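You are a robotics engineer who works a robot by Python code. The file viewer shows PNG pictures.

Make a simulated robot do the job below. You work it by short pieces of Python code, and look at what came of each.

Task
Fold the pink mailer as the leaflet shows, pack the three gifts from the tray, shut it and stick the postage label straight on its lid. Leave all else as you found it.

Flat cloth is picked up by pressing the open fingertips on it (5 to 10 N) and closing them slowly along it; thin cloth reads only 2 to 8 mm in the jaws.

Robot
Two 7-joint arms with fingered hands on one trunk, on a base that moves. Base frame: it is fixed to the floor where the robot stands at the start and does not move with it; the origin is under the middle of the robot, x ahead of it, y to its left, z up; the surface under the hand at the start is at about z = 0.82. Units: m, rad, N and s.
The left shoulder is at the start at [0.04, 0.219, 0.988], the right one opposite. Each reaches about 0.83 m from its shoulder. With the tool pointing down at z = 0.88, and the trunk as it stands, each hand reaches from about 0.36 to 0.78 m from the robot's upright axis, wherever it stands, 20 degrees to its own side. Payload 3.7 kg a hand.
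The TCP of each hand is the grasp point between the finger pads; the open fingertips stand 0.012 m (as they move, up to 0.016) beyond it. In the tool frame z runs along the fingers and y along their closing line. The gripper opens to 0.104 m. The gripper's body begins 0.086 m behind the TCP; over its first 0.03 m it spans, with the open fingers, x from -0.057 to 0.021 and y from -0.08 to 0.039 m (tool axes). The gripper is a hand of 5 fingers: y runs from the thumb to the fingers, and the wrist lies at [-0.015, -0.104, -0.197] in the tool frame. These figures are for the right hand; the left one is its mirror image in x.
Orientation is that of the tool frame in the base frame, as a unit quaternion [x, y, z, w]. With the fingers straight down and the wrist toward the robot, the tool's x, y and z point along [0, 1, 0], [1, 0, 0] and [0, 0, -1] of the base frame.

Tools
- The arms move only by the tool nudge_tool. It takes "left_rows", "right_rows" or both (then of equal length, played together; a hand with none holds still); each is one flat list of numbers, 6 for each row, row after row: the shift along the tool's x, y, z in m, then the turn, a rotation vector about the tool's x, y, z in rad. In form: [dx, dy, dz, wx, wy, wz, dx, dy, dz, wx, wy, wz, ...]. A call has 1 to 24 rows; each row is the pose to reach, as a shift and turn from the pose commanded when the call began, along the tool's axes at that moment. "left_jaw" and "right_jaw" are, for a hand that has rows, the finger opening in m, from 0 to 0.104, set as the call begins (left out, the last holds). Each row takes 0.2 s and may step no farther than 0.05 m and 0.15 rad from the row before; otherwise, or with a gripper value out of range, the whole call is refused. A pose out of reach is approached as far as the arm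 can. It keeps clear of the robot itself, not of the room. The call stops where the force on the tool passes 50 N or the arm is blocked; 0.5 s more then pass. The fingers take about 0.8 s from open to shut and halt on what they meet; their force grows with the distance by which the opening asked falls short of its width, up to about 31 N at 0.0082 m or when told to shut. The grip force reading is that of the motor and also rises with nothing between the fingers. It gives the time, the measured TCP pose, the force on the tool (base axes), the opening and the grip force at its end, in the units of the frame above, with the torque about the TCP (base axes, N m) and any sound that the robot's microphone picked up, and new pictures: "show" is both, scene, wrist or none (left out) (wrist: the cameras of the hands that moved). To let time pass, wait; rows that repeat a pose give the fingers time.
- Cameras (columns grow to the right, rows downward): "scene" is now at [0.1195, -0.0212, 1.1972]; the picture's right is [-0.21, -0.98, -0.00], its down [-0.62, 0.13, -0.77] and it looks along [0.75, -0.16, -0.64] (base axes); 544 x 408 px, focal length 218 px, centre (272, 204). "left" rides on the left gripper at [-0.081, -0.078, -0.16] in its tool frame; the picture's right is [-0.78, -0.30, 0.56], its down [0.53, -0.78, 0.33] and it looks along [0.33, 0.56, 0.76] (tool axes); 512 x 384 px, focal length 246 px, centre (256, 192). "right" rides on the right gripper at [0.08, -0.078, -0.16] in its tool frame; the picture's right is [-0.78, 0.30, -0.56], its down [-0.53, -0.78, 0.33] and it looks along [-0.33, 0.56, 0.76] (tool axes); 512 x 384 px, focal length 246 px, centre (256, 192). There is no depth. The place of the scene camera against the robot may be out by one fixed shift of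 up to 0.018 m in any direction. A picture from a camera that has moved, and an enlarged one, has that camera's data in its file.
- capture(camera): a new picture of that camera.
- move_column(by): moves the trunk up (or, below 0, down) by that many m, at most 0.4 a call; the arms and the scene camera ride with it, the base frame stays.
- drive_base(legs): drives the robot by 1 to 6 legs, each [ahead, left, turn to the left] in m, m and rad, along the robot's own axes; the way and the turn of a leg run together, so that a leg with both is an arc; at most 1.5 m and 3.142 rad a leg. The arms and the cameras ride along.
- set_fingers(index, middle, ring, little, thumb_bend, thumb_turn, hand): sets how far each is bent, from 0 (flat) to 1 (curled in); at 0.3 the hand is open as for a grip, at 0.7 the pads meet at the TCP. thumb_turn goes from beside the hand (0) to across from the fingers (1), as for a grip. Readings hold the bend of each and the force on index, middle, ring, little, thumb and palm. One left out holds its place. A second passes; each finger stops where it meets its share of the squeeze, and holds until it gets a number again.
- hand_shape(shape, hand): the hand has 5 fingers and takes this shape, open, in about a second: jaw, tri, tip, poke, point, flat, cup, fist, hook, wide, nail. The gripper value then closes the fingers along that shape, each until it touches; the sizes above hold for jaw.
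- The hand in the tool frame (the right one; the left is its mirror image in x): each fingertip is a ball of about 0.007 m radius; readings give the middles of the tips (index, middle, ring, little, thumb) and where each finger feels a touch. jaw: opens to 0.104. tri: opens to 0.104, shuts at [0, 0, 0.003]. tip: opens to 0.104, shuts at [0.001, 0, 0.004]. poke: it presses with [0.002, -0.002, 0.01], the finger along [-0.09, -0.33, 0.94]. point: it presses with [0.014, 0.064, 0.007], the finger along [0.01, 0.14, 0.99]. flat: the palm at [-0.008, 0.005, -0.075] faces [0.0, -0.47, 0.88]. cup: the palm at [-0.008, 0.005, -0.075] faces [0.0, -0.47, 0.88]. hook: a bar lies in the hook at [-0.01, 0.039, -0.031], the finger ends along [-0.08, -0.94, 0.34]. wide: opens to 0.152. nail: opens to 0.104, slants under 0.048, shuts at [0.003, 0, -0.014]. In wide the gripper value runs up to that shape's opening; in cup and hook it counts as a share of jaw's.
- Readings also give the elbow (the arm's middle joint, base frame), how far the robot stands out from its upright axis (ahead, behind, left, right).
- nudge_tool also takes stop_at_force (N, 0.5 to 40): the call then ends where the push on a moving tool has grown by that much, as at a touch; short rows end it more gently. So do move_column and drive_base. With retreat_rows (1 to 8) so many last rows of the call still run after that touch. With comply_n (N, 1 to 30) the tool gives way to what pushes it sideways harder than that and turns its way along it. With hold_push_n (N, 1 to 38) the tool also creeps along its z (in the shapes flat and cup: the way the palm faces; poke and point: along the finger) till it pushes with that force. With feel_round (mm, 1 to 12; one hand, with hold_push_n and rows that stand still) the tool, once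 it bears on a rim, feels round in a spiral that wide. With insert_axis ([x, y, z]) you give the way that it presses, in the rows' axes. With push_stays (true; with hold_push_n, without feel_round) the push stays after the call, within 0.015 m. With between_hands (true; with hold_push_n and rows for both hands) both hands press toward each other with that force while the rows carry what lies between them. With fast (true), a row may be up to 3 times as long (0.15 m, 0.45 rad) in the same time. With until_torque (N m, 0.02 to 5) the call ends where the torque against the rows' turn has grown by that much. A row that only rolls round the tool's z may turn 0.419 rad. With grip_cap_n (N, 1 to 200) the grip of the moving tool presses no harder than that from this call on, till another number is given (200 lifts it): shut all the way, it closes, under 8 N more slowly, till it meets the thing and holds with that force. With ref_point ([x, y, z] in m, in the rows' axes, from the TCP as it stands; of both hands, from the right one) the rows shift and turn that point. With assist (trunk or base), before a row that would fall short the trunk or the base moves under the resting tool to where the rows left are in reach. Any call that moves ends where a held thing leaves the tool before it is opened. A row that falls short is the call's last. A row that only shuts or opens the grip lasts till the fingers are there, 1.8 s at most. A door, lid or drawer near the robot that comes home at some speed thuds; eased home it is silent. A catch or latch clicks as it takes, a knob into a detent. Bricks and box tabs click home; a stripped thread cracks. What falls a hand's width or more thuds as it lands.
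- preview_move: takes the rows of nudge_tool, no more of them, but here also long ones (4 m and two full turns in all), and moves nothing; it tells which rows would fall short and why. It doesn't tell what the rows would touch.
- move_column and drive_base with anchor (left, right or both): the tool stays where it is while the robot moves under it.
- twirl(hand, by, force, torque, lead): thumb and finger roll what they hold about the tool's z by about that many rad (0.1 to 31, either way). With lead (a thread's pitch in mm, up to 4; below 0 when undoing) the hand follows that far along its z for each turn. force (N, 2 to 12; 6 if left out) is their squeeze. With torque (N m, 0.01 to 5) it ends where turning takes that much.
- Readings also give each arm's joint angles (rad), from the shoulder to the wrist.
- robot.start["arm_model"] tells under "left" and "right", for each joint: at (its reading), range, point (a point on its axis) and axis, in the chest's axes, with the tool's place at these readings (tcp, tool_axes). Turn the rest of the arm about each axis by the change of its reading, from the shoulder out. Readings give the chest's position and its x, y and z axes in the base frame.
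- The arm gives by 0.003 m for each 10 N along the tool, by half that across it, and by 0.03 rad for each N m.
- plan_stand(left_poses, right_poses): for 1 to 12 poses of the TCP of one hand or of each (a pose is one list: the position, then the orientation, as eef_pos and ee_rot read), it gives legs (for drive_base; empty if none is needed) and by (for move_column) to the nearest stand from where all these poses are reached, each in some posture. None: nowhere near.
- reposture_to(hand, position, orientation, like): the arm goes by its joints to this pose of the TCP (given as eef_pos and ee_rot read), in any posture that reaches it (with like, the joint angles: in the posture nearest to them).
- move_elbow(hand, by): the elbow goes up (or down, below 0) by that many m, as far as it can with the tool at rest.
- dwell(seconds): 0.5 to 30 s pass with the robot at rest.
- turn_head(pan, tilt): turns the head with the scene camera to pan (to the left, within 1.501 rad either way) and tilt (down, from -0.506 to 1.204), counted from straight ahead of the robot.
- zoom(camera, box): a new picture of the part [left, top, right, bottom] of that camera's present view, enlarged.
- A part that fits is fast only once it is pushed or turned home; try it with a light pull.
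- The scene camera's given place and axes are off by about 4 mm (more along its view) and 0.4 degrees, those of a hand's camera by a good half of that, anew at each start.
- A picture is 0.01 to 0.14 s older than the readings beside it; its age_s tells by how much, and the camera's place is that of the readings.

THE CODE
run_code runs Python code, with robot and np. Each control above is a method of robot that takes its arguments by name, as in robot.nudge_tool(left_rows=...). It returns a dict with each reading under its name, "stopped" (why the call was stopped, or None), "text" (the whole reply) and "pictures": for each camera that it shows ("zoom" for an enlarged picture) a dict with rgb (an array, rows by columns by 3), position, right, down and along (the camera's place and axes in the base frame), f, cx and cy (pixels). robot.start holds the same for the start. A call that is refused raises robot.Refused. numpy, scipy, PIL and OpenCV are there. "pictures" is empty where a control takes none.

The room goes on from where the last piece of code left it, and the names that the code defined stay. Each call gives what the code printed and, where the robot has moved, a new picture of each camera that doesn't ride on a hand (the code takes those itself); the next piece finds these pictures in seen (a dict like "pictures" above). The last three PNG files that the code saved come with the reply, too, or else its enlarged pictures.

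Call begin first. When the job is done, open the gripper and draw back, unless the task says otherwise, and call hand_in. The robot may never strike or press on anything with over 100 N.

Request:
begin()

```text
The code runs in /workdir/runs/start0.
t: 0.0
left_eef_pos: [0.3924, 0.1643, 1.0835]
left_ee_rot: [0.708, 0.706, -0.001, -0.001]
left_contact_force: [0.0, -0.1, -0.1]
left_torque: [0.02, 0.02, 0.04]
left_opening: 0.1037
left_grasp_force: 0.1
left_shape: jaw
left_bend: [0.3, 0.3, 0.3, 0.3, 0.3, 0.97]
left_finger forces: [0.0, 0.0, 0.0, 0.0, 0.0, 0.0]
left_fingertips: [[-0.0058, 0.0579, 0.0028], [0.0108, 0.0594, 0.0041], [0.0285, 0.0607, -0.0003], [0.044, 0.0565, -0.0187], [0.0, -0.0588, 0.0023]]
left_joint angles: [2.021, 0.716, -1.025, 1.909, 1.566, -2.011, 1.15]
left_elbow: [0.2642, 0.4163, 1.1084]
right_eef_pos: [0.4982, -0.3036, 1.0408]
right_ee_rot: [0.707, 0.707, -0.001, -0.001]
right_contact_force: [-0.3, 1.6, -0.1]
right_torque: [0.01, -0.05, -0.02]
right_opening: 0.1037
right_grasp_force: 0.1
right_shape: jaw
right_bend: [0.3, 0.3, 0.3, 0.3, 0.3, 0.97]
right_finger forces: [0.0, 0.0, 0.1, 0.1, 0.0, 0.0]
right_fingertips: [[0.0064, 0.0577, 0.0028], [-0.0107, 0.0582, 0.0038], [-0.0277, 0.0591, -0.0008], [-0.0431, 0.0569, -0.0195], [0.0001, -0.059, 0.0022]]
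right_joint angles: [1.66, 0.878, -0.798, 1.649, -1.908, 1.904, -2.564]
right_elbow: [0.2532, -0.454, 1.0207]
trunk travel left (down, up): [-0.225, 0.246]
robot x, y, heading: [-0.0015, -0.001, -0.006]
stands out: [0.574, 0.428, 0.489, 0.533]
chest position: [0.0021, -0.0006, 0.9874]
chest axes: [[1.0, 0.0, -0.0013], [0.0, 1.0, 0.0005], [0.0013, -0.0005, 1.0]]
head pan, tilt: [-0.208, 0.689]
at 0 s; pictures: scene
```

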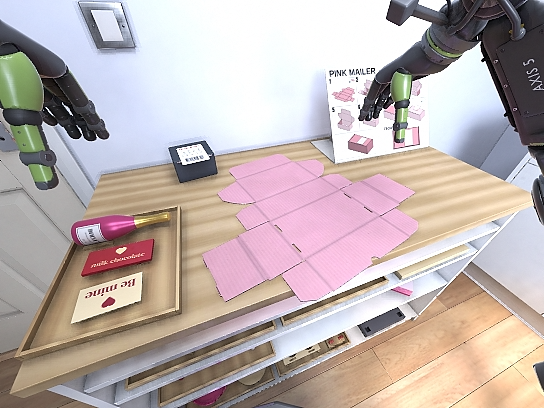

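```python
import numpy as np
from PIL import Image
print(robot.start.keys())
print(robot.start["arm_model"])
p=robot.start['pictures']['scene']
print({k:v for k,v in p.items() if k!='rgb'})
def save(pic,name):
    Image.fromarray(pic['rgb']).save(name)
r=robot.zoom(camera='scene',box=[315,55,445,165]); save(r['pictures']['zoom'],'a.png')
print({k:v for k,v in r['pictures']['zoom'].items() if k!='rgb'}, r['pictures']['zoom']['rgb'].shape)
r=robot.zoom(camera='scene',box=[190,140,430,320]); save(r['pictures']['zoom'],'b.png')
r=robot.zoom(camera='scene',box=[10,130,250,370]); save(r['pictures']['zoom'],'c.png')
```

```text
dict_keys(['stopped', 'text', 't', 'left_eef_pos', 'left_ee_rot', 'left_contact_force', 'left_torque', 'left_opening', 'left_grasp_force', 'left_shape', 'left_bend', 'left_finger forces', 'left_fingertips', 'left_joint angles', 'left_elbow', 'right_eef_pos', 'right_ee_rot', 'right_contact_force', 'right_torque', 'right_opening', 'right_grasp_force', 'right_shape', 'right_bend', 'right_finger forces', 'right_fingertips', 'right_joint angles', 'right_elbow', 'trunk travel left (down, up)', 'robot x, y, heading', 'stands out', 'chest position', 'chest axes', 'head pan, tilt', 'pictures', 'arm_model'])
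{'left': {'at': [2.02092, 0.71576, -1.02538, 1.90904, 1.56539, -2.01044, 1.15052], 'range': [[-1.15192, 2.96706], [-0.40143, 2.56563], [-2.56563, 2.56563], [0.03491, 2.51327], [-2.86234, 2.86234], [-2.00713, 2.00713], [-3.00197, 3.00197]], 'point': [[0.0388, 0.1511, 0.0006], [0.0388, 0.2196, 0.0005], [0.1034, 0.2821, 0.0318], [0.2597, 0.4149, 0.1191], [0.2779, 0.3457, 0.1827], [0.2853, 0.1812, 0.2947], [0.3185, 0.1811, 0.2508]], 'axis': [[0.0, -1.0, 0.0005], [-0.4362, 0.0004, 0.8999], [-0.679, -0.6564, -0.3288], [0.6793, -0.3918, -0.6206], [-0.0374, 0.826, -0.5624], [-0.7292, -0.4074, -0.5498], [-0.6024, 0.001, 0.7982]], 'slides': [False, False, False, False, False, False, False], 'tcp': [0.3899, 0.166, 0.0975], 'tool_axes': [[0.0012, 1.0, -0.0004], [1.0, -0.0012, 0.0007], [0.0007, -0.0004, -1.0]]}, 'right': {'at': [1.66033, 0.87877, -0.79831, 1.64969, -1.90764, 1.90398, -2.56389], 'range': [[-1.15192, 2.96706], [-0.40143, 2.56563], [-2.56563, 2.56563], [0.03491, 2.51327], [-2.86234, 2.86234], [-2.00713, 2.00713], [-3.00197, 3.00197]], 'point': [[0.0388, -0.1501, 0.0007], [0.0388, -0.2187, 0.0007], [0.0992, -0.2919, 0.0063], [0.2501, -0.4537, 0.0341], [0.3042, -0.4199, 0.1056], [0.3906, -0.3171, 0.2525], [0.4238, -0.3171, 0.2086]], 'axis': [[0.0, -1.0, 0.0005], [0.0907, -0.0005, -0.9959], [0.6355, -0.7699, 0.0582], [-0.6001, -0.445, 0.6647], [0.4342, 0.5167, 0.7379], [-0.4357, 0.8374, -0.3299], [0.603, -0.0005, -0.7977]], 'slides': [False, False, False, False, False, False, False], 'tcp': [0.4954, -0.3022, 0.0554], 'tool_axes': [[-0.0001, 1.0, -0.0007], [1.0, 0.0001, 0.0015], [0.0015, -0.0007, -1.0]]}}
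{'position': array([ 0.1195, -0.0212,  1.1972]), 'right': array([-2.056e-01, -9.786e-01, -2.000e-04]), 'down': array([-0.6234,  0.1312, -0.7708]), 'along': array([ 0.7544, -0.1584, -0.6371]), 'f': 218.1, 'cx': 272.0, 'cy': 204.0, 'age_s': 0.105}
{'position': array([ 0.1195, -0.0212,  1.1972]), 'right': array([-2.056e-01, -9.786e-01, -2.000e-04]), 'down': array([-0.6234,  0.1312, -0.7708]), 'along': array([ 0.7544, -0.1584, -0.6371]), 'f': 809.1, 'cx': -128.6, 'cy': 552.7, 'age_s': 0.105} (408, 544, 3)
at 0 s; pictures: a.png, b.png, c.png
```

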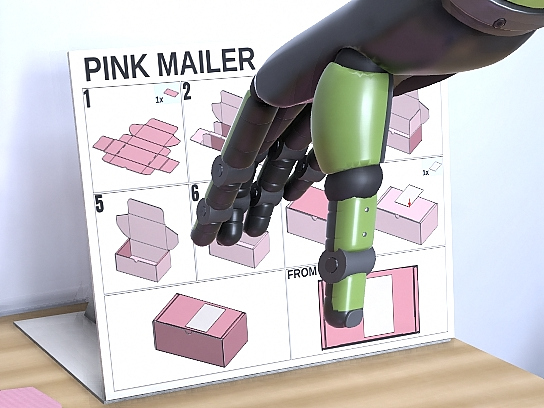

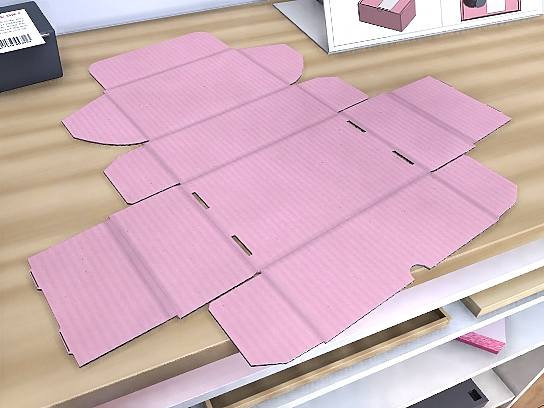

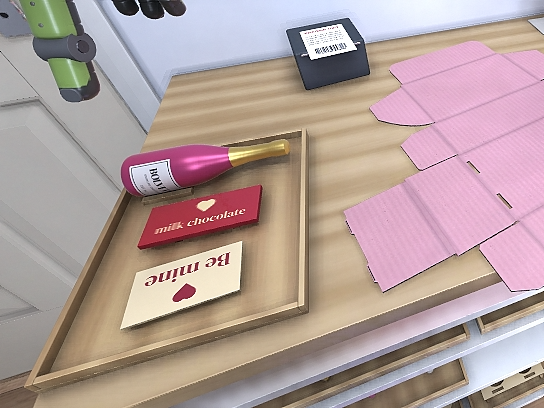

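```python
import numpy as np, cv2, time
from scipy.spatial.transform import Rotation as Rot
from PIL import Image, ImageDraw
np.set_printoptions(precision=4,suppress=True)
S={'last':robot.start}
def upd(r):
    if 'left_eef_pos' in r: S['last']=r
    return r
def pose(h):
    r=S['last']; return np.array(r[h+'_eef_pos']), Rot.from_quat(r[h+'_ee_rot']).as_matrix()
def proj(pic,P):
    P=np.atleast_2d(P)-pic['position']
    z=P@pic['along']
    return np.stack([pic['cx']+pic['f']*(P@pic['right'])/z, pic['cy']+pic['f']*(P@pic['down'])/z],1)
def ray(pic,u,v):
    d=np.array(pic['along'])+np.array(pic['right'])*(u-pic['cx'])/pic['f']+np.array(pic['down'])*(v-pic['cy'])/pic['f']
    return np.array(pic['position']),d/np.linalg.norm(d)
def onz(pic,u,v,z):
    o,d=ray(pic,u,v); return o+d*(z-o[2])/d[2]
def tri(obs):
    A=np.zeros((3,3));b=np.zeros(3)
    for pic,u,v in obs:
        o,d=ray(pic,u,v); M=np.eye(3)-np.outer(d,d); A+=M;b+=M@o
    P=np.linalg.solve(A,b)
    return P,[float(np.linalg.norm(np.cross(P-ray(*ob)[0],ray(*ob)[1]))) for ob in obs]
rl=robot.capture(camera='left'); rr=robot.capture(camera='right')
save(rl['pictures']['left'],'a.png'); save(rr['pictures']['right'],'b.png')
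print(rl['text'])
```

```text
taken
at 0 s; pictures: a.png, b.png
```

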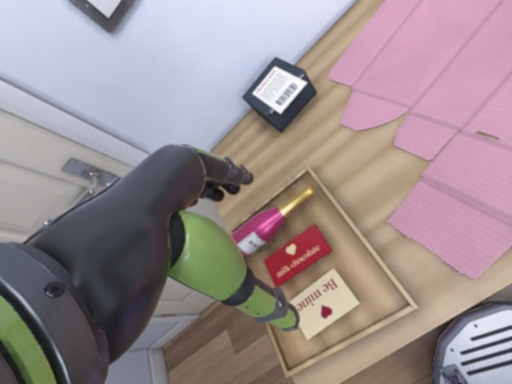

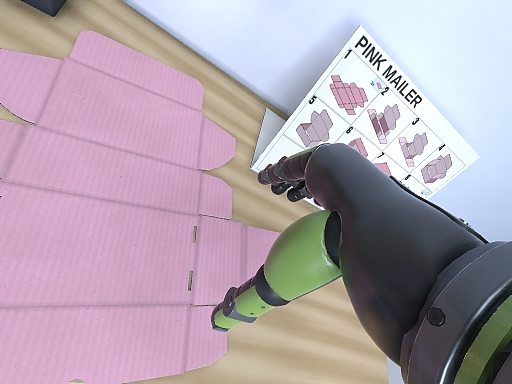

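```python
PIC={'s0':robot.start['pictures']['scene'],'l0':rl['pictures']['left'],'r0':rr['pictures']['right']}
R0=np.array([[0,1,0],[1,0,0],[0,0,-1.]]) # columns: tool x,y,z in base
def Rz(a): return Rot.from_euler('z',a,degrees=True).as_matrix()
def Ry(a): return Rot.from_euler('y',a,degrees=True).as_matrix()
def Rx(a): return Rot.from_euler('x',a,degrees=True).as_matrix()
CMD={h:pose(h) for h in ('left','right')}
def interp(p0,Ra,p1,Rb,step=0.04,astep=0.13,n=None):
    rv=Rot.from_matrix(Ra.T@Rb).as_rotvec()
    if n is None: n=max(1,int(np.ceil(max(np.linalg.norm(p1-p0)/step,np.linalg.norm(rv)/astep))))
    return [(p0+(p1-p0)*k/n, Ra@Rot.from_rotvec(rv*k/n).as_matrix()) for k in range(1,n+1)]
def rows_of(h,wps,base=None):
    p0,Ra=base if base is not None else CMD[h]
    out=[]
    for p,R in wps:
        out+=list(Ra.T@(np.array(p)-p0))+list(Rot.from_matrix(Ra.T@R).as_rotvec())
    return [float(x) for x in out]
def brief(r,hs=('left','right')):
    s='t=%.1f stop=%s'%(r['t'],r['stopped'])
    for h in hs:
        s+='\n %s p=%s F=%s T=%s open=%.4f g=%.1f ff=%s'%(h,r[h+'_eef_pos'],r[h+'_contact_force'],r[h+'_torque'],r[h+'_opening'],r[h+'_grasp_force'],r[h+'_finger forces'])
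    print(s)
def sync(h=None):
    for k in ([h] if h else ['left','right']): CMD[k]=pose(k)
def play(L=None,Rr=None,verbose=True,**kw):
    # lists of absolute (p,R) way-points
    n=max(len(L or []),len(Rr or []))
    W={}
    if L: W['left']=list(L)+[L[-1]]*(n-len(L))
    if Rr: W['right']=list(Rr)+[Rr[-1]]*(n-len(Rr))
    for i in range(0,n,24):
        a={h+'_rows':rows_of(h,w[i:i+24]) for h,w in W.items()}
        r=upd(robot.nudge_tool(**a,**kw))
        bad=False
        for h,w in W.items():
            pt,Rt=w[i:i+24][-1]; pm,Rm=pose(h)
            e=np.linalg.norm(pm-pt); ea=np.linalg.norm(Rot.from_matrix(Rm.T@Rt).as_rotvec())
            if r['stopped'] or e>0.012 or ea>0.1 or 'hold_push_n' in kw or 'comply_n' in kw:
                CMD[h]=(pm,Rm); bad=True
                print(' !',h,'err %.4f %.3f'%(e,ea))
            else:
                f=np.linalg.norm(r[h+'_contact_force'])
                CMD[h]=(np.array(pt),Rt)
        extra=[l for l in r['text'].split('\n') if not any(l.startswith(k) for k in ('t:','left_','right_','trunk travel','robot x','stands out','chest ','head pan'))]
        if extra: print(' >>',extra)
        if bad: break
    if verbose: brief(r,list(W))
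    return r
def go(h,p=None,R=None,step=0.04,astep=0.13,**kw):
    p0,Ra=CMD[h]
    p=p0 if p is None else np.array(p,float); R=Ra if R is None else R
    w=interp(p0,Ra,p,R,step,astep)
    return play(w if h=='left' else None, w if h=='right' else None,**kw)
def prev(h,wps):
    r=robot.preview_move(**{h+'_rows':rows_of(h,wps)}); print(r['text'][:600]); return r
r=go('right',[0.40,-0.42,1.12],R0)
print(r['text'])
r=robot.zoom(camera='scene',box=[320,60,440,165]); save(r['pictures']['zoom'],'a.png')
```

```text
>> ["right joints allow a turn about the tool's z of: [1.571, -0.175]"]
t=2.2 stop=None
 right p=[0.3996, -0.4186, 1.1238] F=[-0.1, 0.5, 0.0] T=[0.02, 0.01, -0.01] open=0.1034 g=0.1 ff=[0.0, 0.0, 0.1, 0.0, 0.1, 0.1]
t: 2.2
left_eef_pos: [0.3922, 0.1643, 1.084]
left_ee_rot: [0.708, 0.706, 0.0, -0.002]
left_contact_force: [-0.9, -0.4, -0.1]
left_torque: [0.0, -0.01, 0.0]
left_opening: 0.1037
left_grasp_force: 0.0
left_shape: jaw
left_bend: [0.3, 0.3, 0.3, 0.3, 0.3, 0.97]
left_finger forces: [0.1, 0.1, 0.0, 0.1, 0.0, 0.0]
left_fingertips: [[-0.0058, 0.0579, 0.0028], [0.0108, 0.0594, 0.0041], [0.0285, 0.0607, -0.0003], [0.044, 0.0565, -0.0187], [0.0, -0.0588, 0.0023]]
left_joint angles: [2.021, 0.716, -1.026, 1.908, 1.566, -2.011, 1.15]
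left_elbow: [0.2599, 0.4128, 1.108]
right_eef_pos: [0.3996, -0.4186, 1.1238]
right_ee_rot: [0.707, 0.707, 0.0, -0.001]
right_contact_force: [-0.1, 0.5, 0.0]
right_torque: [0.02, 0.01, -0.01]
right_opening: 0.1034
right_grasp_force: 0.1
right_shape: jaw
right_bend: [0.3, 0.3, 0.3, 0.3, 0.3, 0.97]
right_finger forces: [0.0, 0.0, 0.1, 0.0, 0.1, 0.1]
right_fingertips: [[0.0064, 0.0577, 0.0028], [-0.0107, 0.0582, 0.0038], [-0.0277, 0.0591, -0.0008], [-0.0431, 0.0569, -0.0195], [0.0001, -0.059, 0.0022]]
right_joint angles: [2.182, 1.168, -1.15, 1.515, -1.607, 1.958, -2.805]
right_elbow: [0.1491, -0.5046, 1.0771]
right joints allow a turn about the tool's z of: [1.571, -0.175]
trunk travel left (down, up): [-0.225, 0.246]
robot x, y, heading: [-0.0015, -0.001, -0.006]
stands out: [0.476, 0.428, 0.488, 0.57]
chest position: [0.0006, -0.0007, 0.9867]
chest axes: [[1.0, 0.0, -0.0007], [0.0, 1.0, 0.0009], [0.0007, -0.0009, 1.0]]
head pan, tilt: [-0.208, 0.689]
at 2 s; pictures: scene, a.png
```

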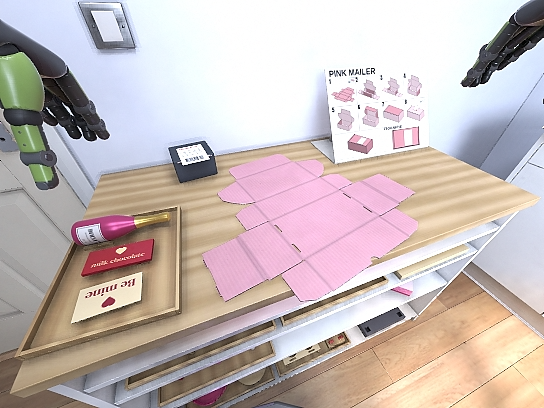

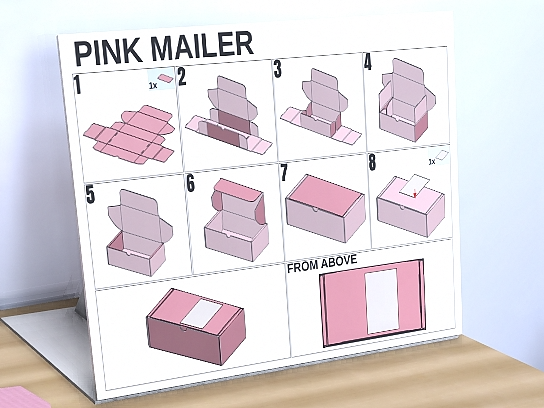

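```python
def zoom(cam,box,name=None,scale=1):
    r=robot.zoom(camera=cam,box=[float(x) for x in box]); p=r['pictures']['zoom']
    if name:
        im=Image.fromarray(p['rgb'])
        if scale!=1: im=im.resize((int(im.width*scale),int(im.height*scale)),Image.LANCZOS)
        im.save(name)
    return p
zoom('scene',[330,70,385,111],'a.png',2)
zoom('scene',[375,68,430,109],'b.png',2)
zoom('scene',[335,98,430,162],'c.png',2)
```

```text
at 2 s; pictures: a.png, b.png, c.png
```

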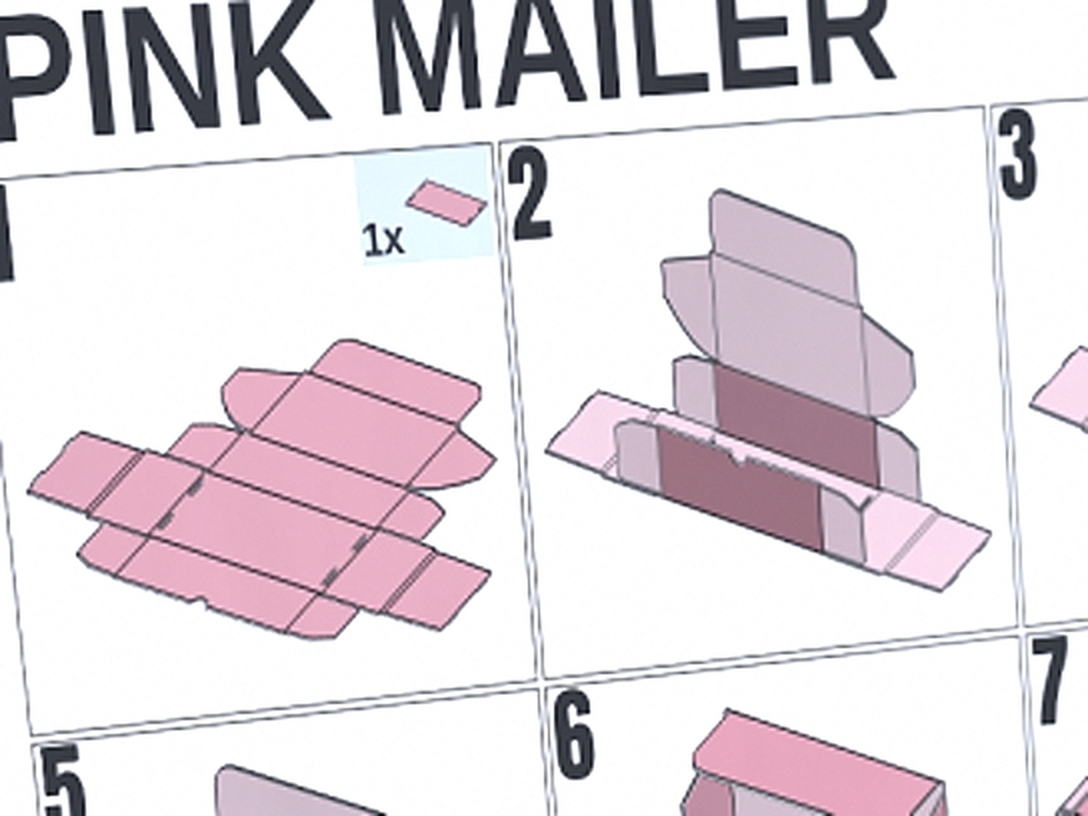

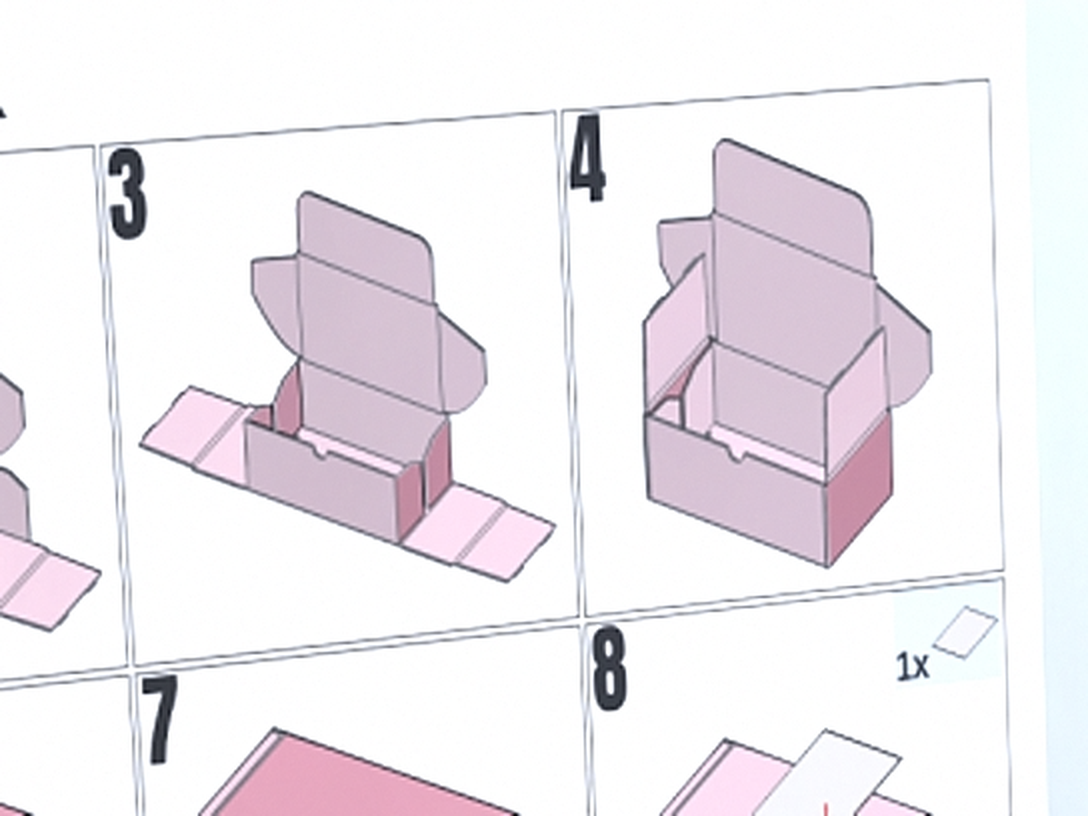

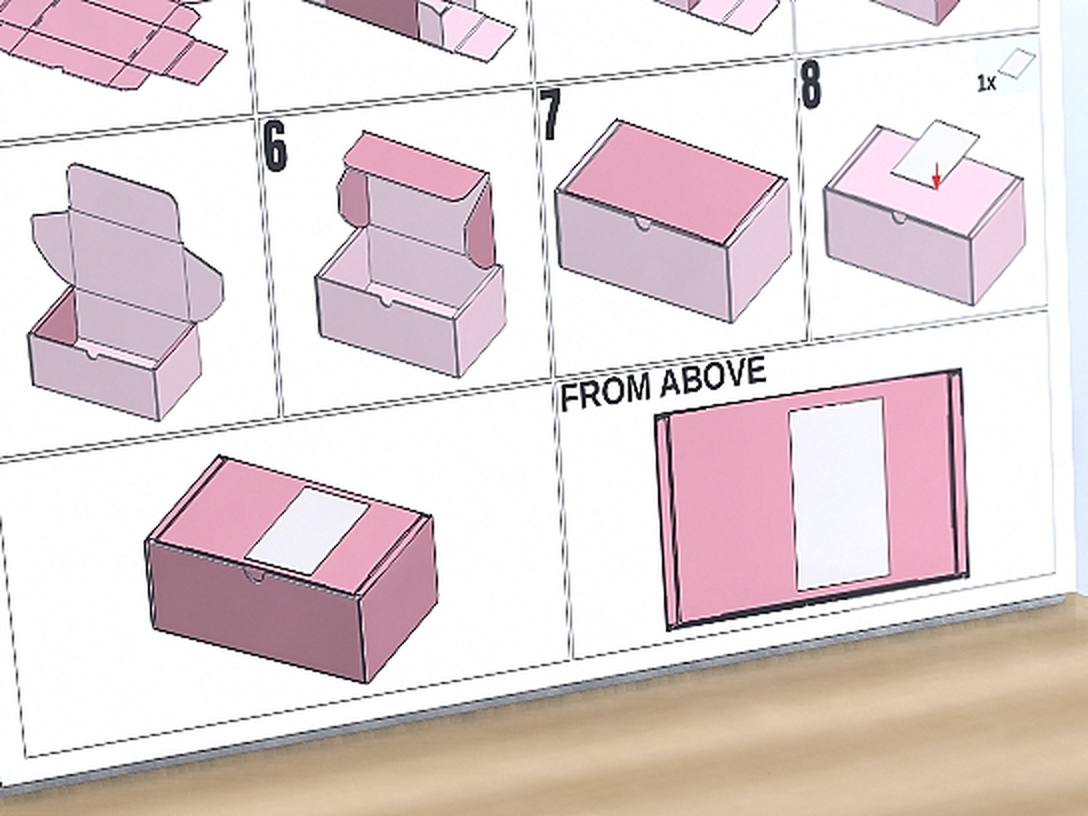

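```python
def ortho(pics,xr,yr,z,res=0.0005,grid=0.05,name=None,frame=None):
    # image: up = +x, left = +y
    xs=np.arange(xr[1],xr[0],-res); ys=np.arange(yr[1],yr[0],-res)
    X,Y=np.meshgrid(xs,ys,indexing='ij')
    P=np.stack([X,Y,np.full_like(X,z)],-1).reshape(-1,3)
    if frame is not None: P=P@frame[1].T+frame[0]
    out=np.zeros(X.shape+(3,),np.uint8)
    for pic in pics:
        uv=proj(pic,P).reshape(X.shape+(2,)).astype(np.float32)
        H,W=pic['rgb'].shape[:2]
        im=cv2.remap(pic['rgb'],uv[...,0]-0.5,uv[...,1]-0.5,cv2.INTER_CUBIC)
        m=(uv[...,0]>1)&(uv[...,0]<W-1)&(uv[...,1]>1)&(uv[...,1]<H-1)&(((P-pic['position'])@pic['along']).reshape(X.shape)>0)
        out[m]=im[m]
    im=Image.fromarray(out); d=ImageDraw.Draw(im)
    if grid:
        for x in np.arange(np.ceil(xr[0]/grid)*grid,xr[1],grid):
            v=(xr[1]-x)/res; d.text((2,v-10),'%.3f'%x,fill=(0,0,255))
            for y in np.arange(np.ceil(yr[0]/grid)*grid,yr[1],grid):
                u=(yr[1]-y)/res; d.line([u-4,v,u+4,v],fill=(0,0,255)); d.line([u,v-4,u,v+4],fill=(0,0,255))
        for y in np.arange(np.ceil(yr[0]/grid)*grid,yr[1],grid):
            d.text(((yr[1]-y)/res+2,2),'%.3f'%y,fill=(0,0,255))
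    if name: im.save(name)
    return np.array(im)
full=robot.capture(camera='scene')['pictures']['scene']
tiles=[full]
for u in (0,135,270,405):
    for v in (130,225,305):
        tiles.append(zoom('scene',[u,v,u+138,min(408,v+103)]))
PIC['tiles0']=tiles
ortho(tiles,(0.2,0.85),(-0.7,0.5),0.82,res=0.001,name='a.png')
ortho([PIC['r0']],(0.2,0.85),(-0.7,0.5),0.82,res=0.001,name='b.png')
ortho([PIC['l0']],(0.2,0.85),(-0.7,0.5),0.82,res=0.001,name='c.png');
```

```text
at 2 s; pictures: a.png, b.png, c.png
```

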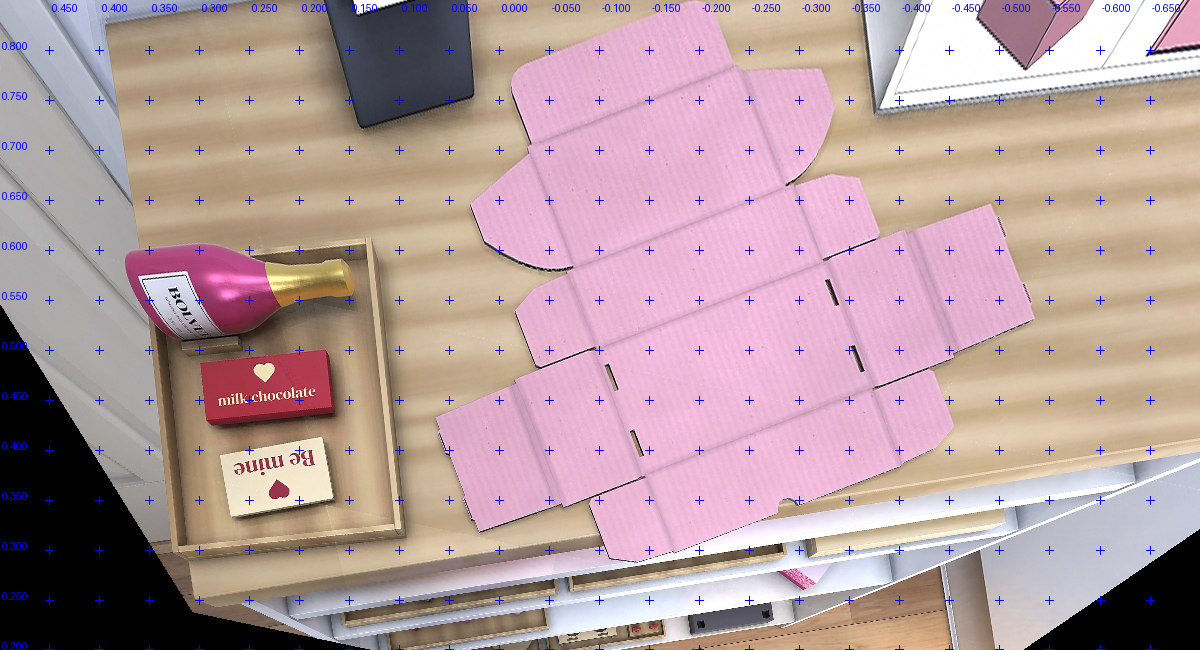

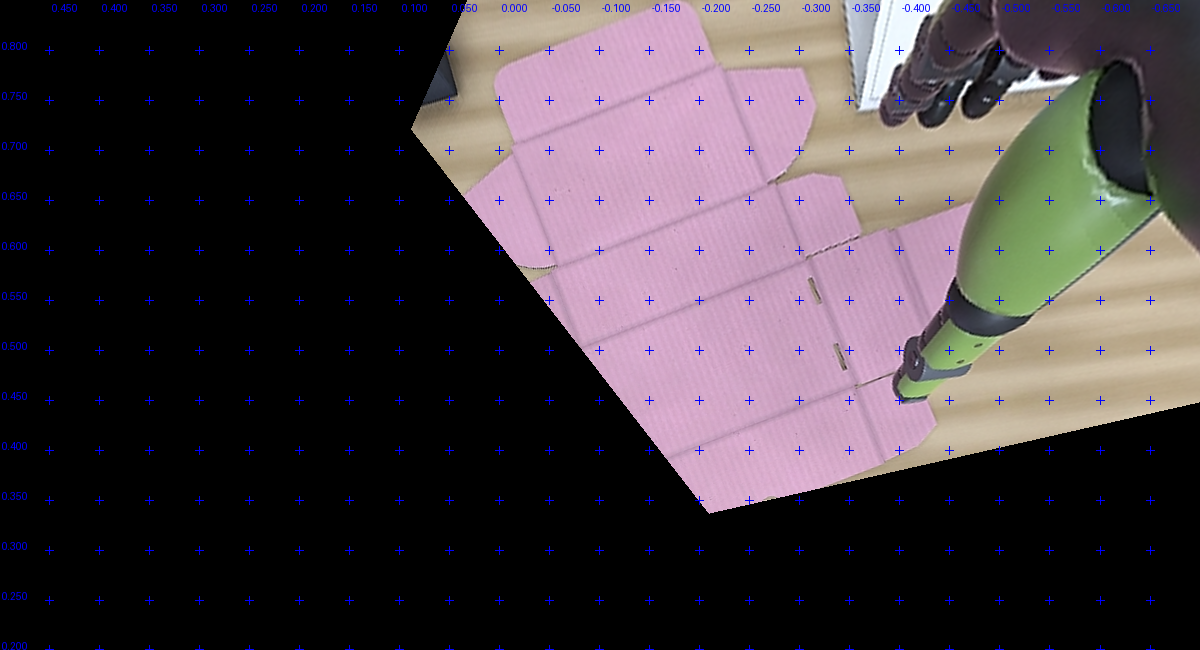

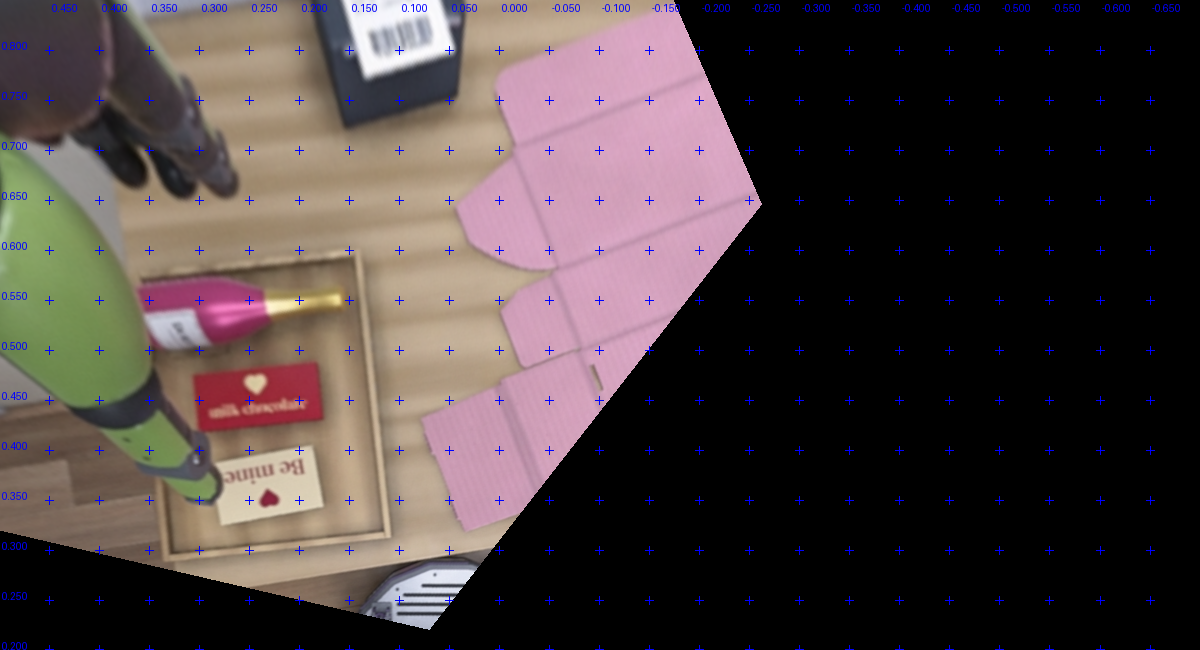

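```python
SOFF=np.array([0.0,0.016,0.0])
def fix(p):
    q=dict(p); q['position']=np.array(p['position'])+SOFF; return q
BF=(np.array([0.482,-0.218,0]),Rz(21.0))
T=[fix(p) for p in tiles]
ortho(T,(-0.18,0.37),(-0.33,0.33),0.82,res=0.0005,name='a.png',frame=BF)
zoom('scene',[195,215,290,305],'b.png',2)
zoom('scene',[210,160,300,230],'c.png',2);
```

```text
at 2 s; pictures: a.png, b.png, c.png
```

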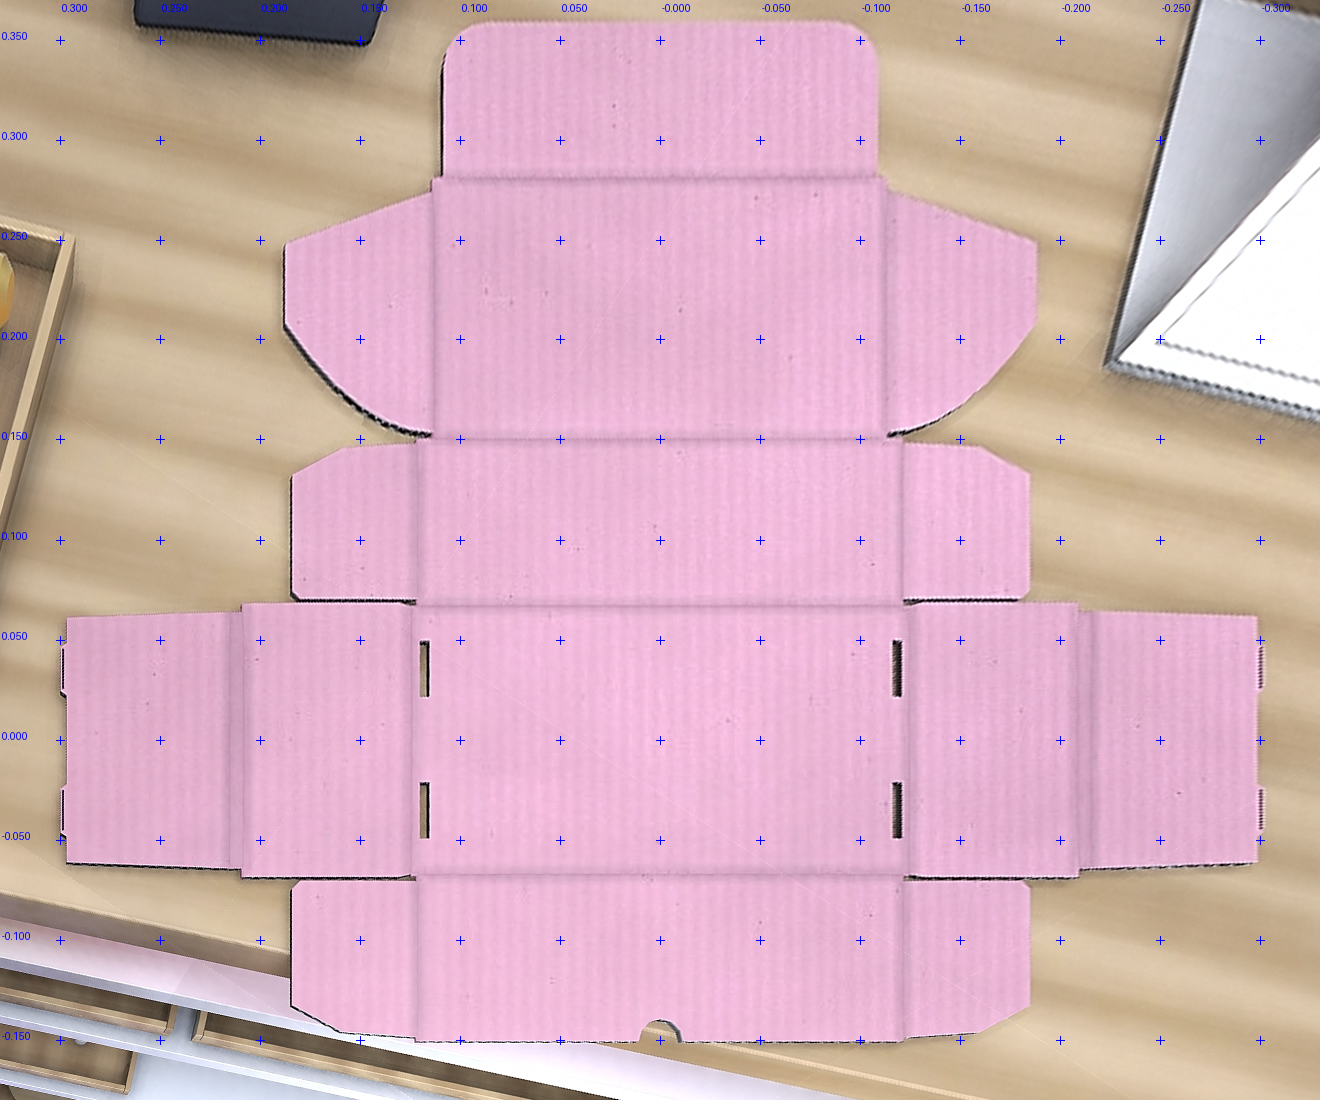

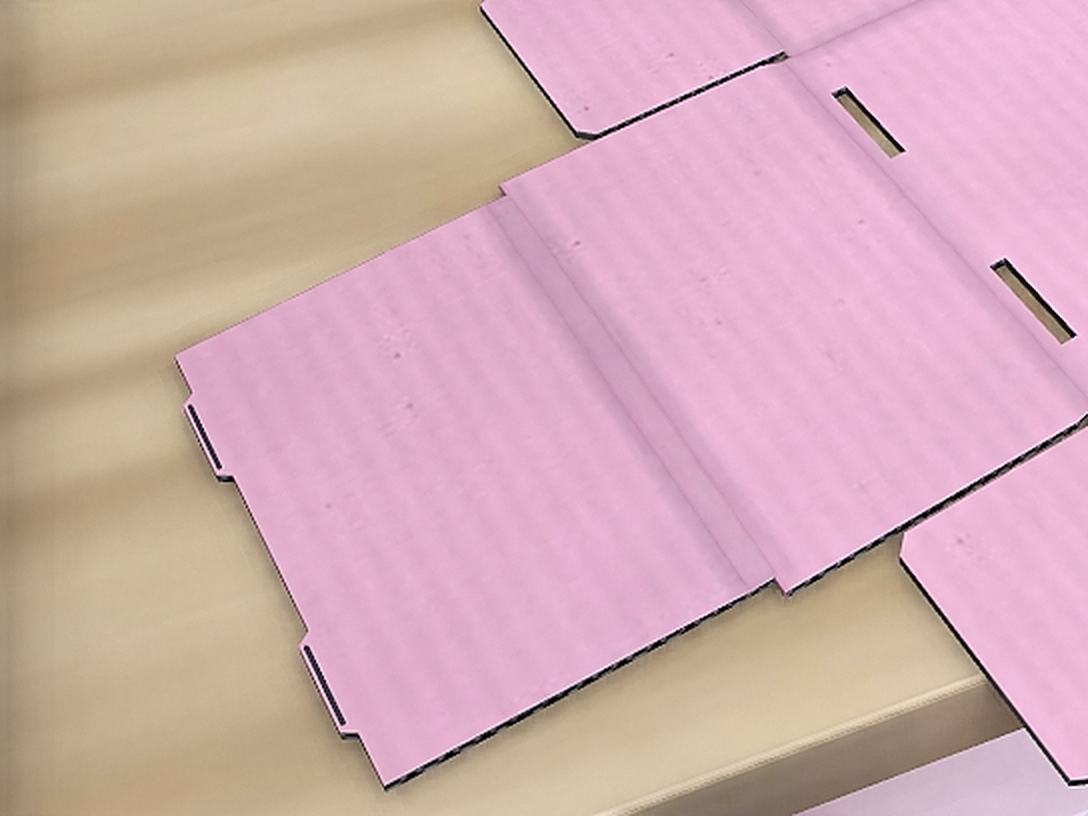

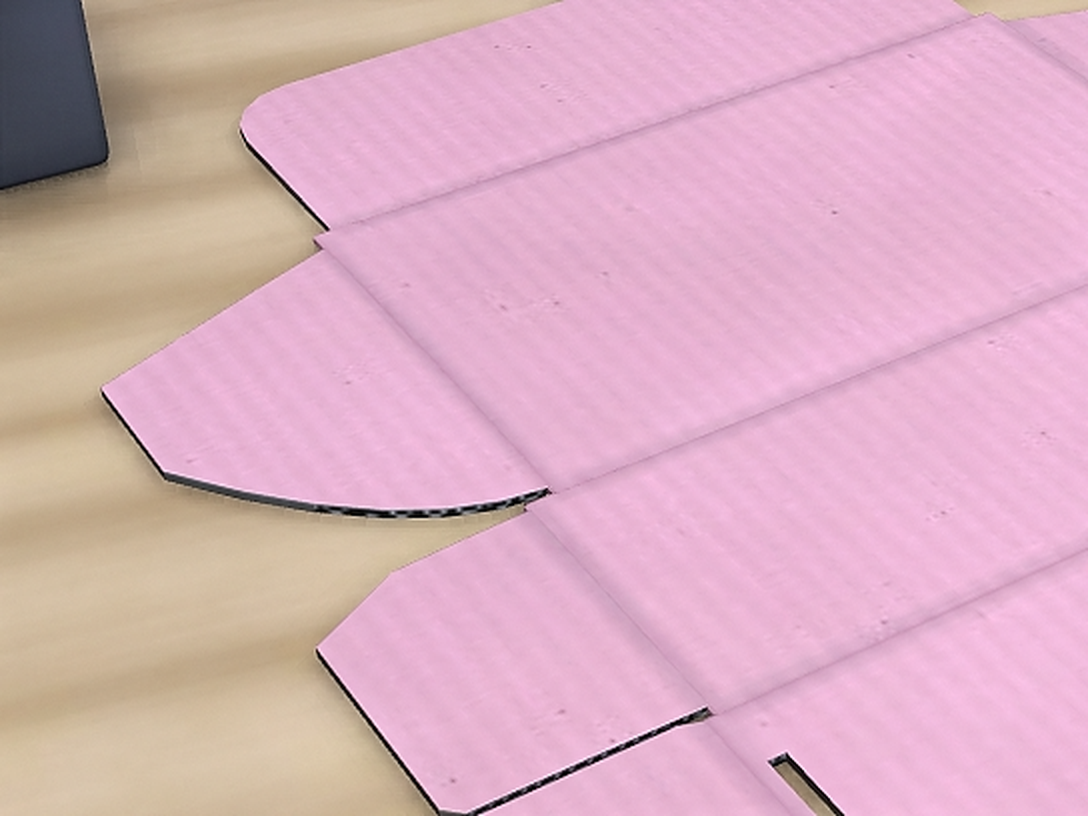

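```python
AM=robot.start['arm_model']
def fk(h,q):
    m=AM[h]; R=np.eye(3); t=np.zeros(3); pts=[];axs=[]
    for i in range(7):
        a=np.array(m['axis'][i]);a=a/np.linalg.norm(a); p=np.array(m['point'][i])
        pts.append(R@p+t); axs.append(R@a)
        Ri=Rot.from_rotvec(a*(q[i]-m['at'][i])).as_matrix()
        t=R@(p-Ri@p)+t; R=R@Ri
    return R@np.array(m['tcp'])+t, R@np.array(m['tool_axes']).T, np.array(pts), np.array(axs)
def chest():
    r=S['last']; return np.array(r['chest position']), np.array(r['chest axes']).T
c,C=chest()
for h in ('left','right'):
    p,R,pts,_=fk(h,S['last'][h+'_joint angles']); print(h,c+C@p,pose(h)[0], (C@R).round(3).tolist())
from scipy.optimize import least_squares
def ik(h,p,R,q0=None,ch=None,tries=1,margin=0.03):
    c,C=ch if ch is not None else chest()
    pl=C.T@(np.array(p)-c); Rl=C.T@R
    rg=np.array(AM[h]['range']); lo=rg[:,0]+margin; hi=rg[:,1]-margin
    best=None
    for k in range(tries):
        q=np.array(S['last'][h+'_joint angles']) if q0 is None else np.array(q0)
        if k>0: q=lo+(hi-lo)*np.random.rand(7)
        q=np.clip(q,lo+1e-3,hi-1e-3); qs=q.copy()
        for it in range(80):
            pp,RR,pts,axs=fk(h,q)
            e=np.r_[pl-pp,0.2*Rot.from_matrix(Rl@RR.T).as_rotvec()]
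            if np.linalg.norm(e)<2e-4: break
            J=np.vstack([np.cross(axs,pp-pts).T,0.2*axs.T])
            free=np.ones(7,bool)
            for _ in range(3):
                Jf=J*free; dq=Jf.T@np.linalg.solve(Jf@Jf.T+1e-4*np.eye(6),e)
                blk=((q<=lo+1e-6)&(dq<0))|((q>=hi-1e-6)&(dq>0))
                if not (blk&free).any(): break
                free&=~blk
            q=np.clip(q+dq*min(1,0.3/max(1e-9,np.abs(dq).max())),lo,hi)
        err=np.linalg.norm(e)
        if best is None or err<best[0]: best=(err,q,c+C@pts[3])
        if err<1e-3: break
    return best
TIPS={}
for sh in ('poke','point','flat','hook','tip','nail','fist','jaw'):
    r=upd(robot.hand_shape(shape=sh,hand='right')); TIPS[sh]=np.array(r['right_fingertips'])
    print(sh,r['right_bend'],r['right_opening'],r['right_fingertips'])
```

```text
left [0.3906 0.1655 1.084 ] [0.3922 0.1643 1.084 ] [[0.001, 1.0, -0.001], [1.0, -0.001, 0.001], [0.001, -0.001, -1.0]]
right [ 0.3983 -0.418   1.1237] [ 0.3996 -0.4186  1.1238] [[-0.001, 1.0, 0.0], [1.0, 0.001, 0.001], [0.001, 0.0, -1.0]]
poke [0.65, 0.9, 0.92, 0.92, 1.0, 0.93] 0.0 [[0.0022, 0.0074, 0.0052], [-0.0093, -0.003, -0.0428], [-0.025, -0.0071, -0.0508], [-0.0378, -0.0088, -0.0556], [0.0111, 0.0012, -0.0395]]
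point [0.28, 0.97, 0.98, 0.96, 1.0, 0.62] 0.0 [[0.0143, 0.0639, -0.0005], [-0.0096, -0.0085, -0.0521], [-0.0252, -0.0106, -0.059], [-0.0374, -0.0113, -0.0609], [0.0175, 0.033, -0.027]]
flat [0.01, 0.03, 0.05, 0.13, 0.34, 0.15] 0.0 [[0.0116, 0.0953, -0.0222], [-0.0111, 0.1018, -0.015], [-0.0334, 0.0913, -0.0182], [-0.0554, 0.0683, -0.0287], [0.0419, 0.056, -0.0473]]
hook [0.59, 0.5, 0.52, 0.61, 0.74, 0.13] 0.0398 [[0.008, 0.0336, -0.0159], [-0.0109, 0.039, -0.0091], [-0.0298, 0.0366, -0.0137], [-0.0471, 0.0265, -0.0283], [0.048, 0.0502, -0.0422]]
tip [0.31, 0.92, 0.92, 0.94, 0.33, 0.92] 0.0978 [[0.0, 0.0569, 0.003], [-0.0084, -0.003, -0.0447], [-0.0252, -0.0057, -0.0503], [-0.0373, -0.0081, -0.0581], [0.0085, -0.0549, 0.0036]]
nail [0.31, 0.93, 0.95, 0.96, 0.36, 0.97] 0.0946 [[0.0, 0.0569, 0.003], [-0.0093, -0.0026, -0.0478], [-0.0251, -0.0062, -0.0551], [-0.0377, -0.0096, -0.0621], [0.0008, -0.0582, 0.0006]]
fist [0.99, 0.97, 0.98, 0.96, 0.89, 0.63] 0.0 [[0.0062, -0.0058, -0.0559], [-0.01, -0.008, -0.0517], [-0.025, -0.0084, -0.0594], [-0.0378, -0.0102, -0.0626], [0.0208, 0.0209, -0.0206]]
jaw [0.34, 0.35, 0.35, 0.39, 0.32, 0.97] 0.0965 [[0.0078, 0.052, 0.0049], [-0.0096, 0.0528, 0.0052], [-0.0282, 0.0531, 0.0013], [-0.042, 0.0504, -0.016], [0.0014, -0.0569, 0.0014]]
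at 12 s; pictures: scene
```

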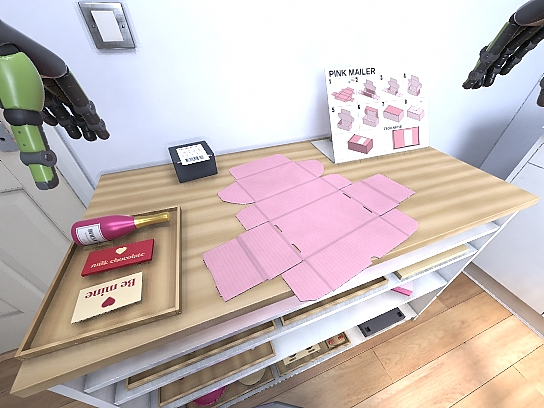

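```python
TF=(np.array([0.33,0.0,0]),Rz(8.6))
ortho(T,(-0.1,0.7),(-0.95,0.45),0.82,res=0.001,name='a.png',frame=TF)
cam=np.array(full['position'])+SOFF
p=np.array([0.46,-0.12,1.02])
x=cam-(p+np.array([0,-0.04,0.04])); x/=np.linalg.norm(x)
z=np.array([0,0.8,-0.6]); z-=x*(x@z); z/=np.linalg.norm(z)
Rv=np.stack([x,np.cross(z,x),z],1); print(Rv)
print(ik('right',p,Rv))
prev('right',[(p,Rv)]);
```

```text
[[-0.8554  0.5104  0.0884]
 [ 0.3868  0.516   0.7643]
 [ 0.3445  0.688  -0.6388]]
(np.float64(0.03898125766961622), array([ 0.7753,  0.6076, -0.0722,  1.9455, -1.496 ,  1.229 , -2.972 ]), array([ 0.2663, -0.3244,  0.7908]))
right hand would fall short: row 1 (row 1: joint 7 at its end (1 is at the shoulder); short by 0.03 m and 0.122 rad; another posture of the arm reaches the last pose; with assist the robot looks for a place from which the rows are in reach)
right fingertips at the last pose, as now bent (base frame): [[0.482, -0.085, 1.058], [0.499, -0.09, 1.055], [0.513, -0.099, 1.052], [0.523, -0.12, 1.058], [0.428, -0.149, 0.978]]
at 12 s; pictures: scene, a.png
```

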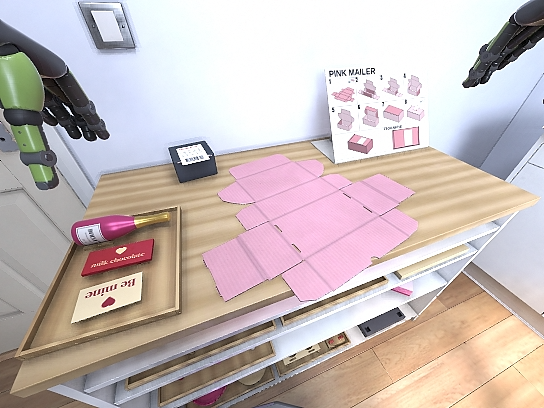

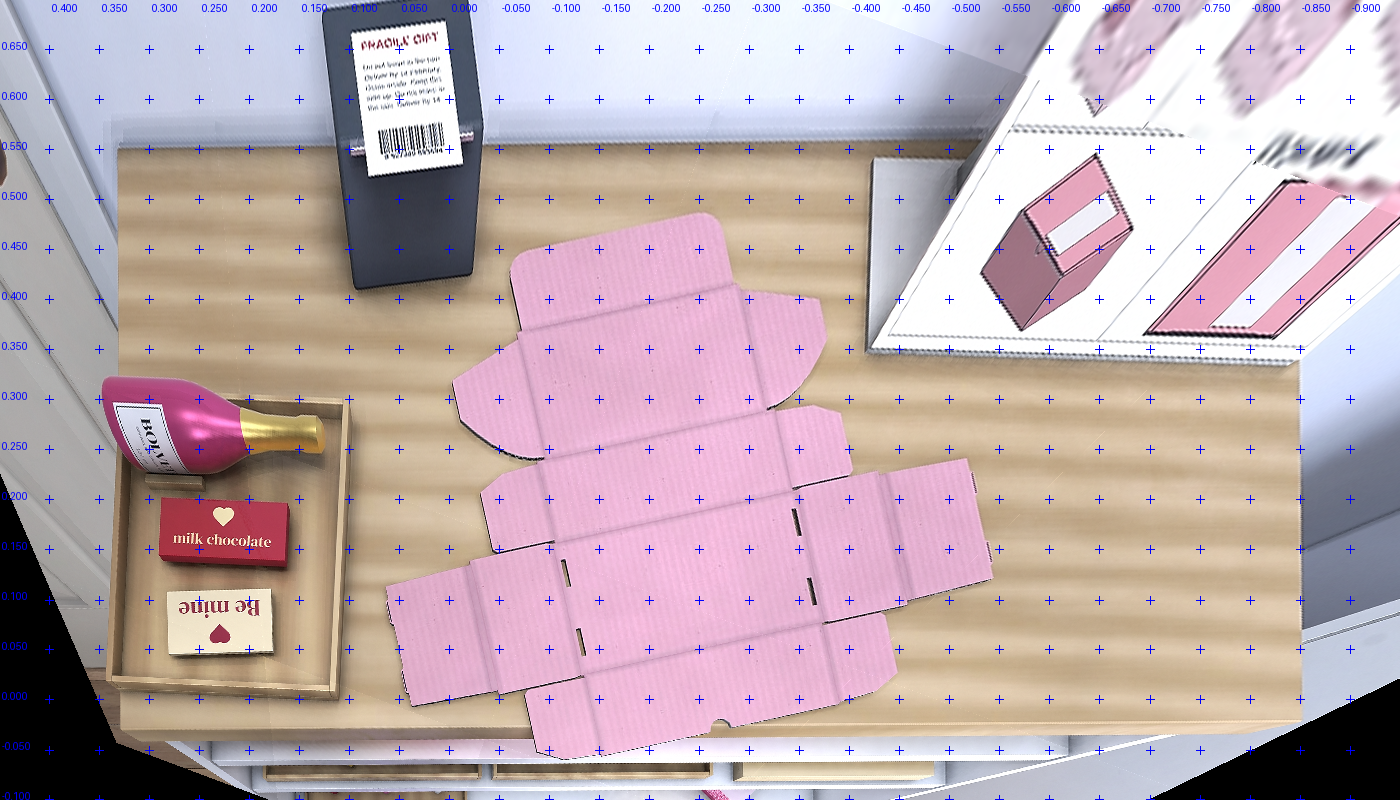

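```python
r=upd(robot.turn_head(pan=-1.3,tilt=0.7)); save(r['pictures']['scene'],'a.png')
r=upd(robot.turn_head(pan=1.2,tilt=0.7)); save(r['pictures']['scene'],'b.png')
r=upd(robot.turn_head(pan=0,tilt=1.2))
```

```text
at 18 s; pictures: scene, a.png, b.png
```

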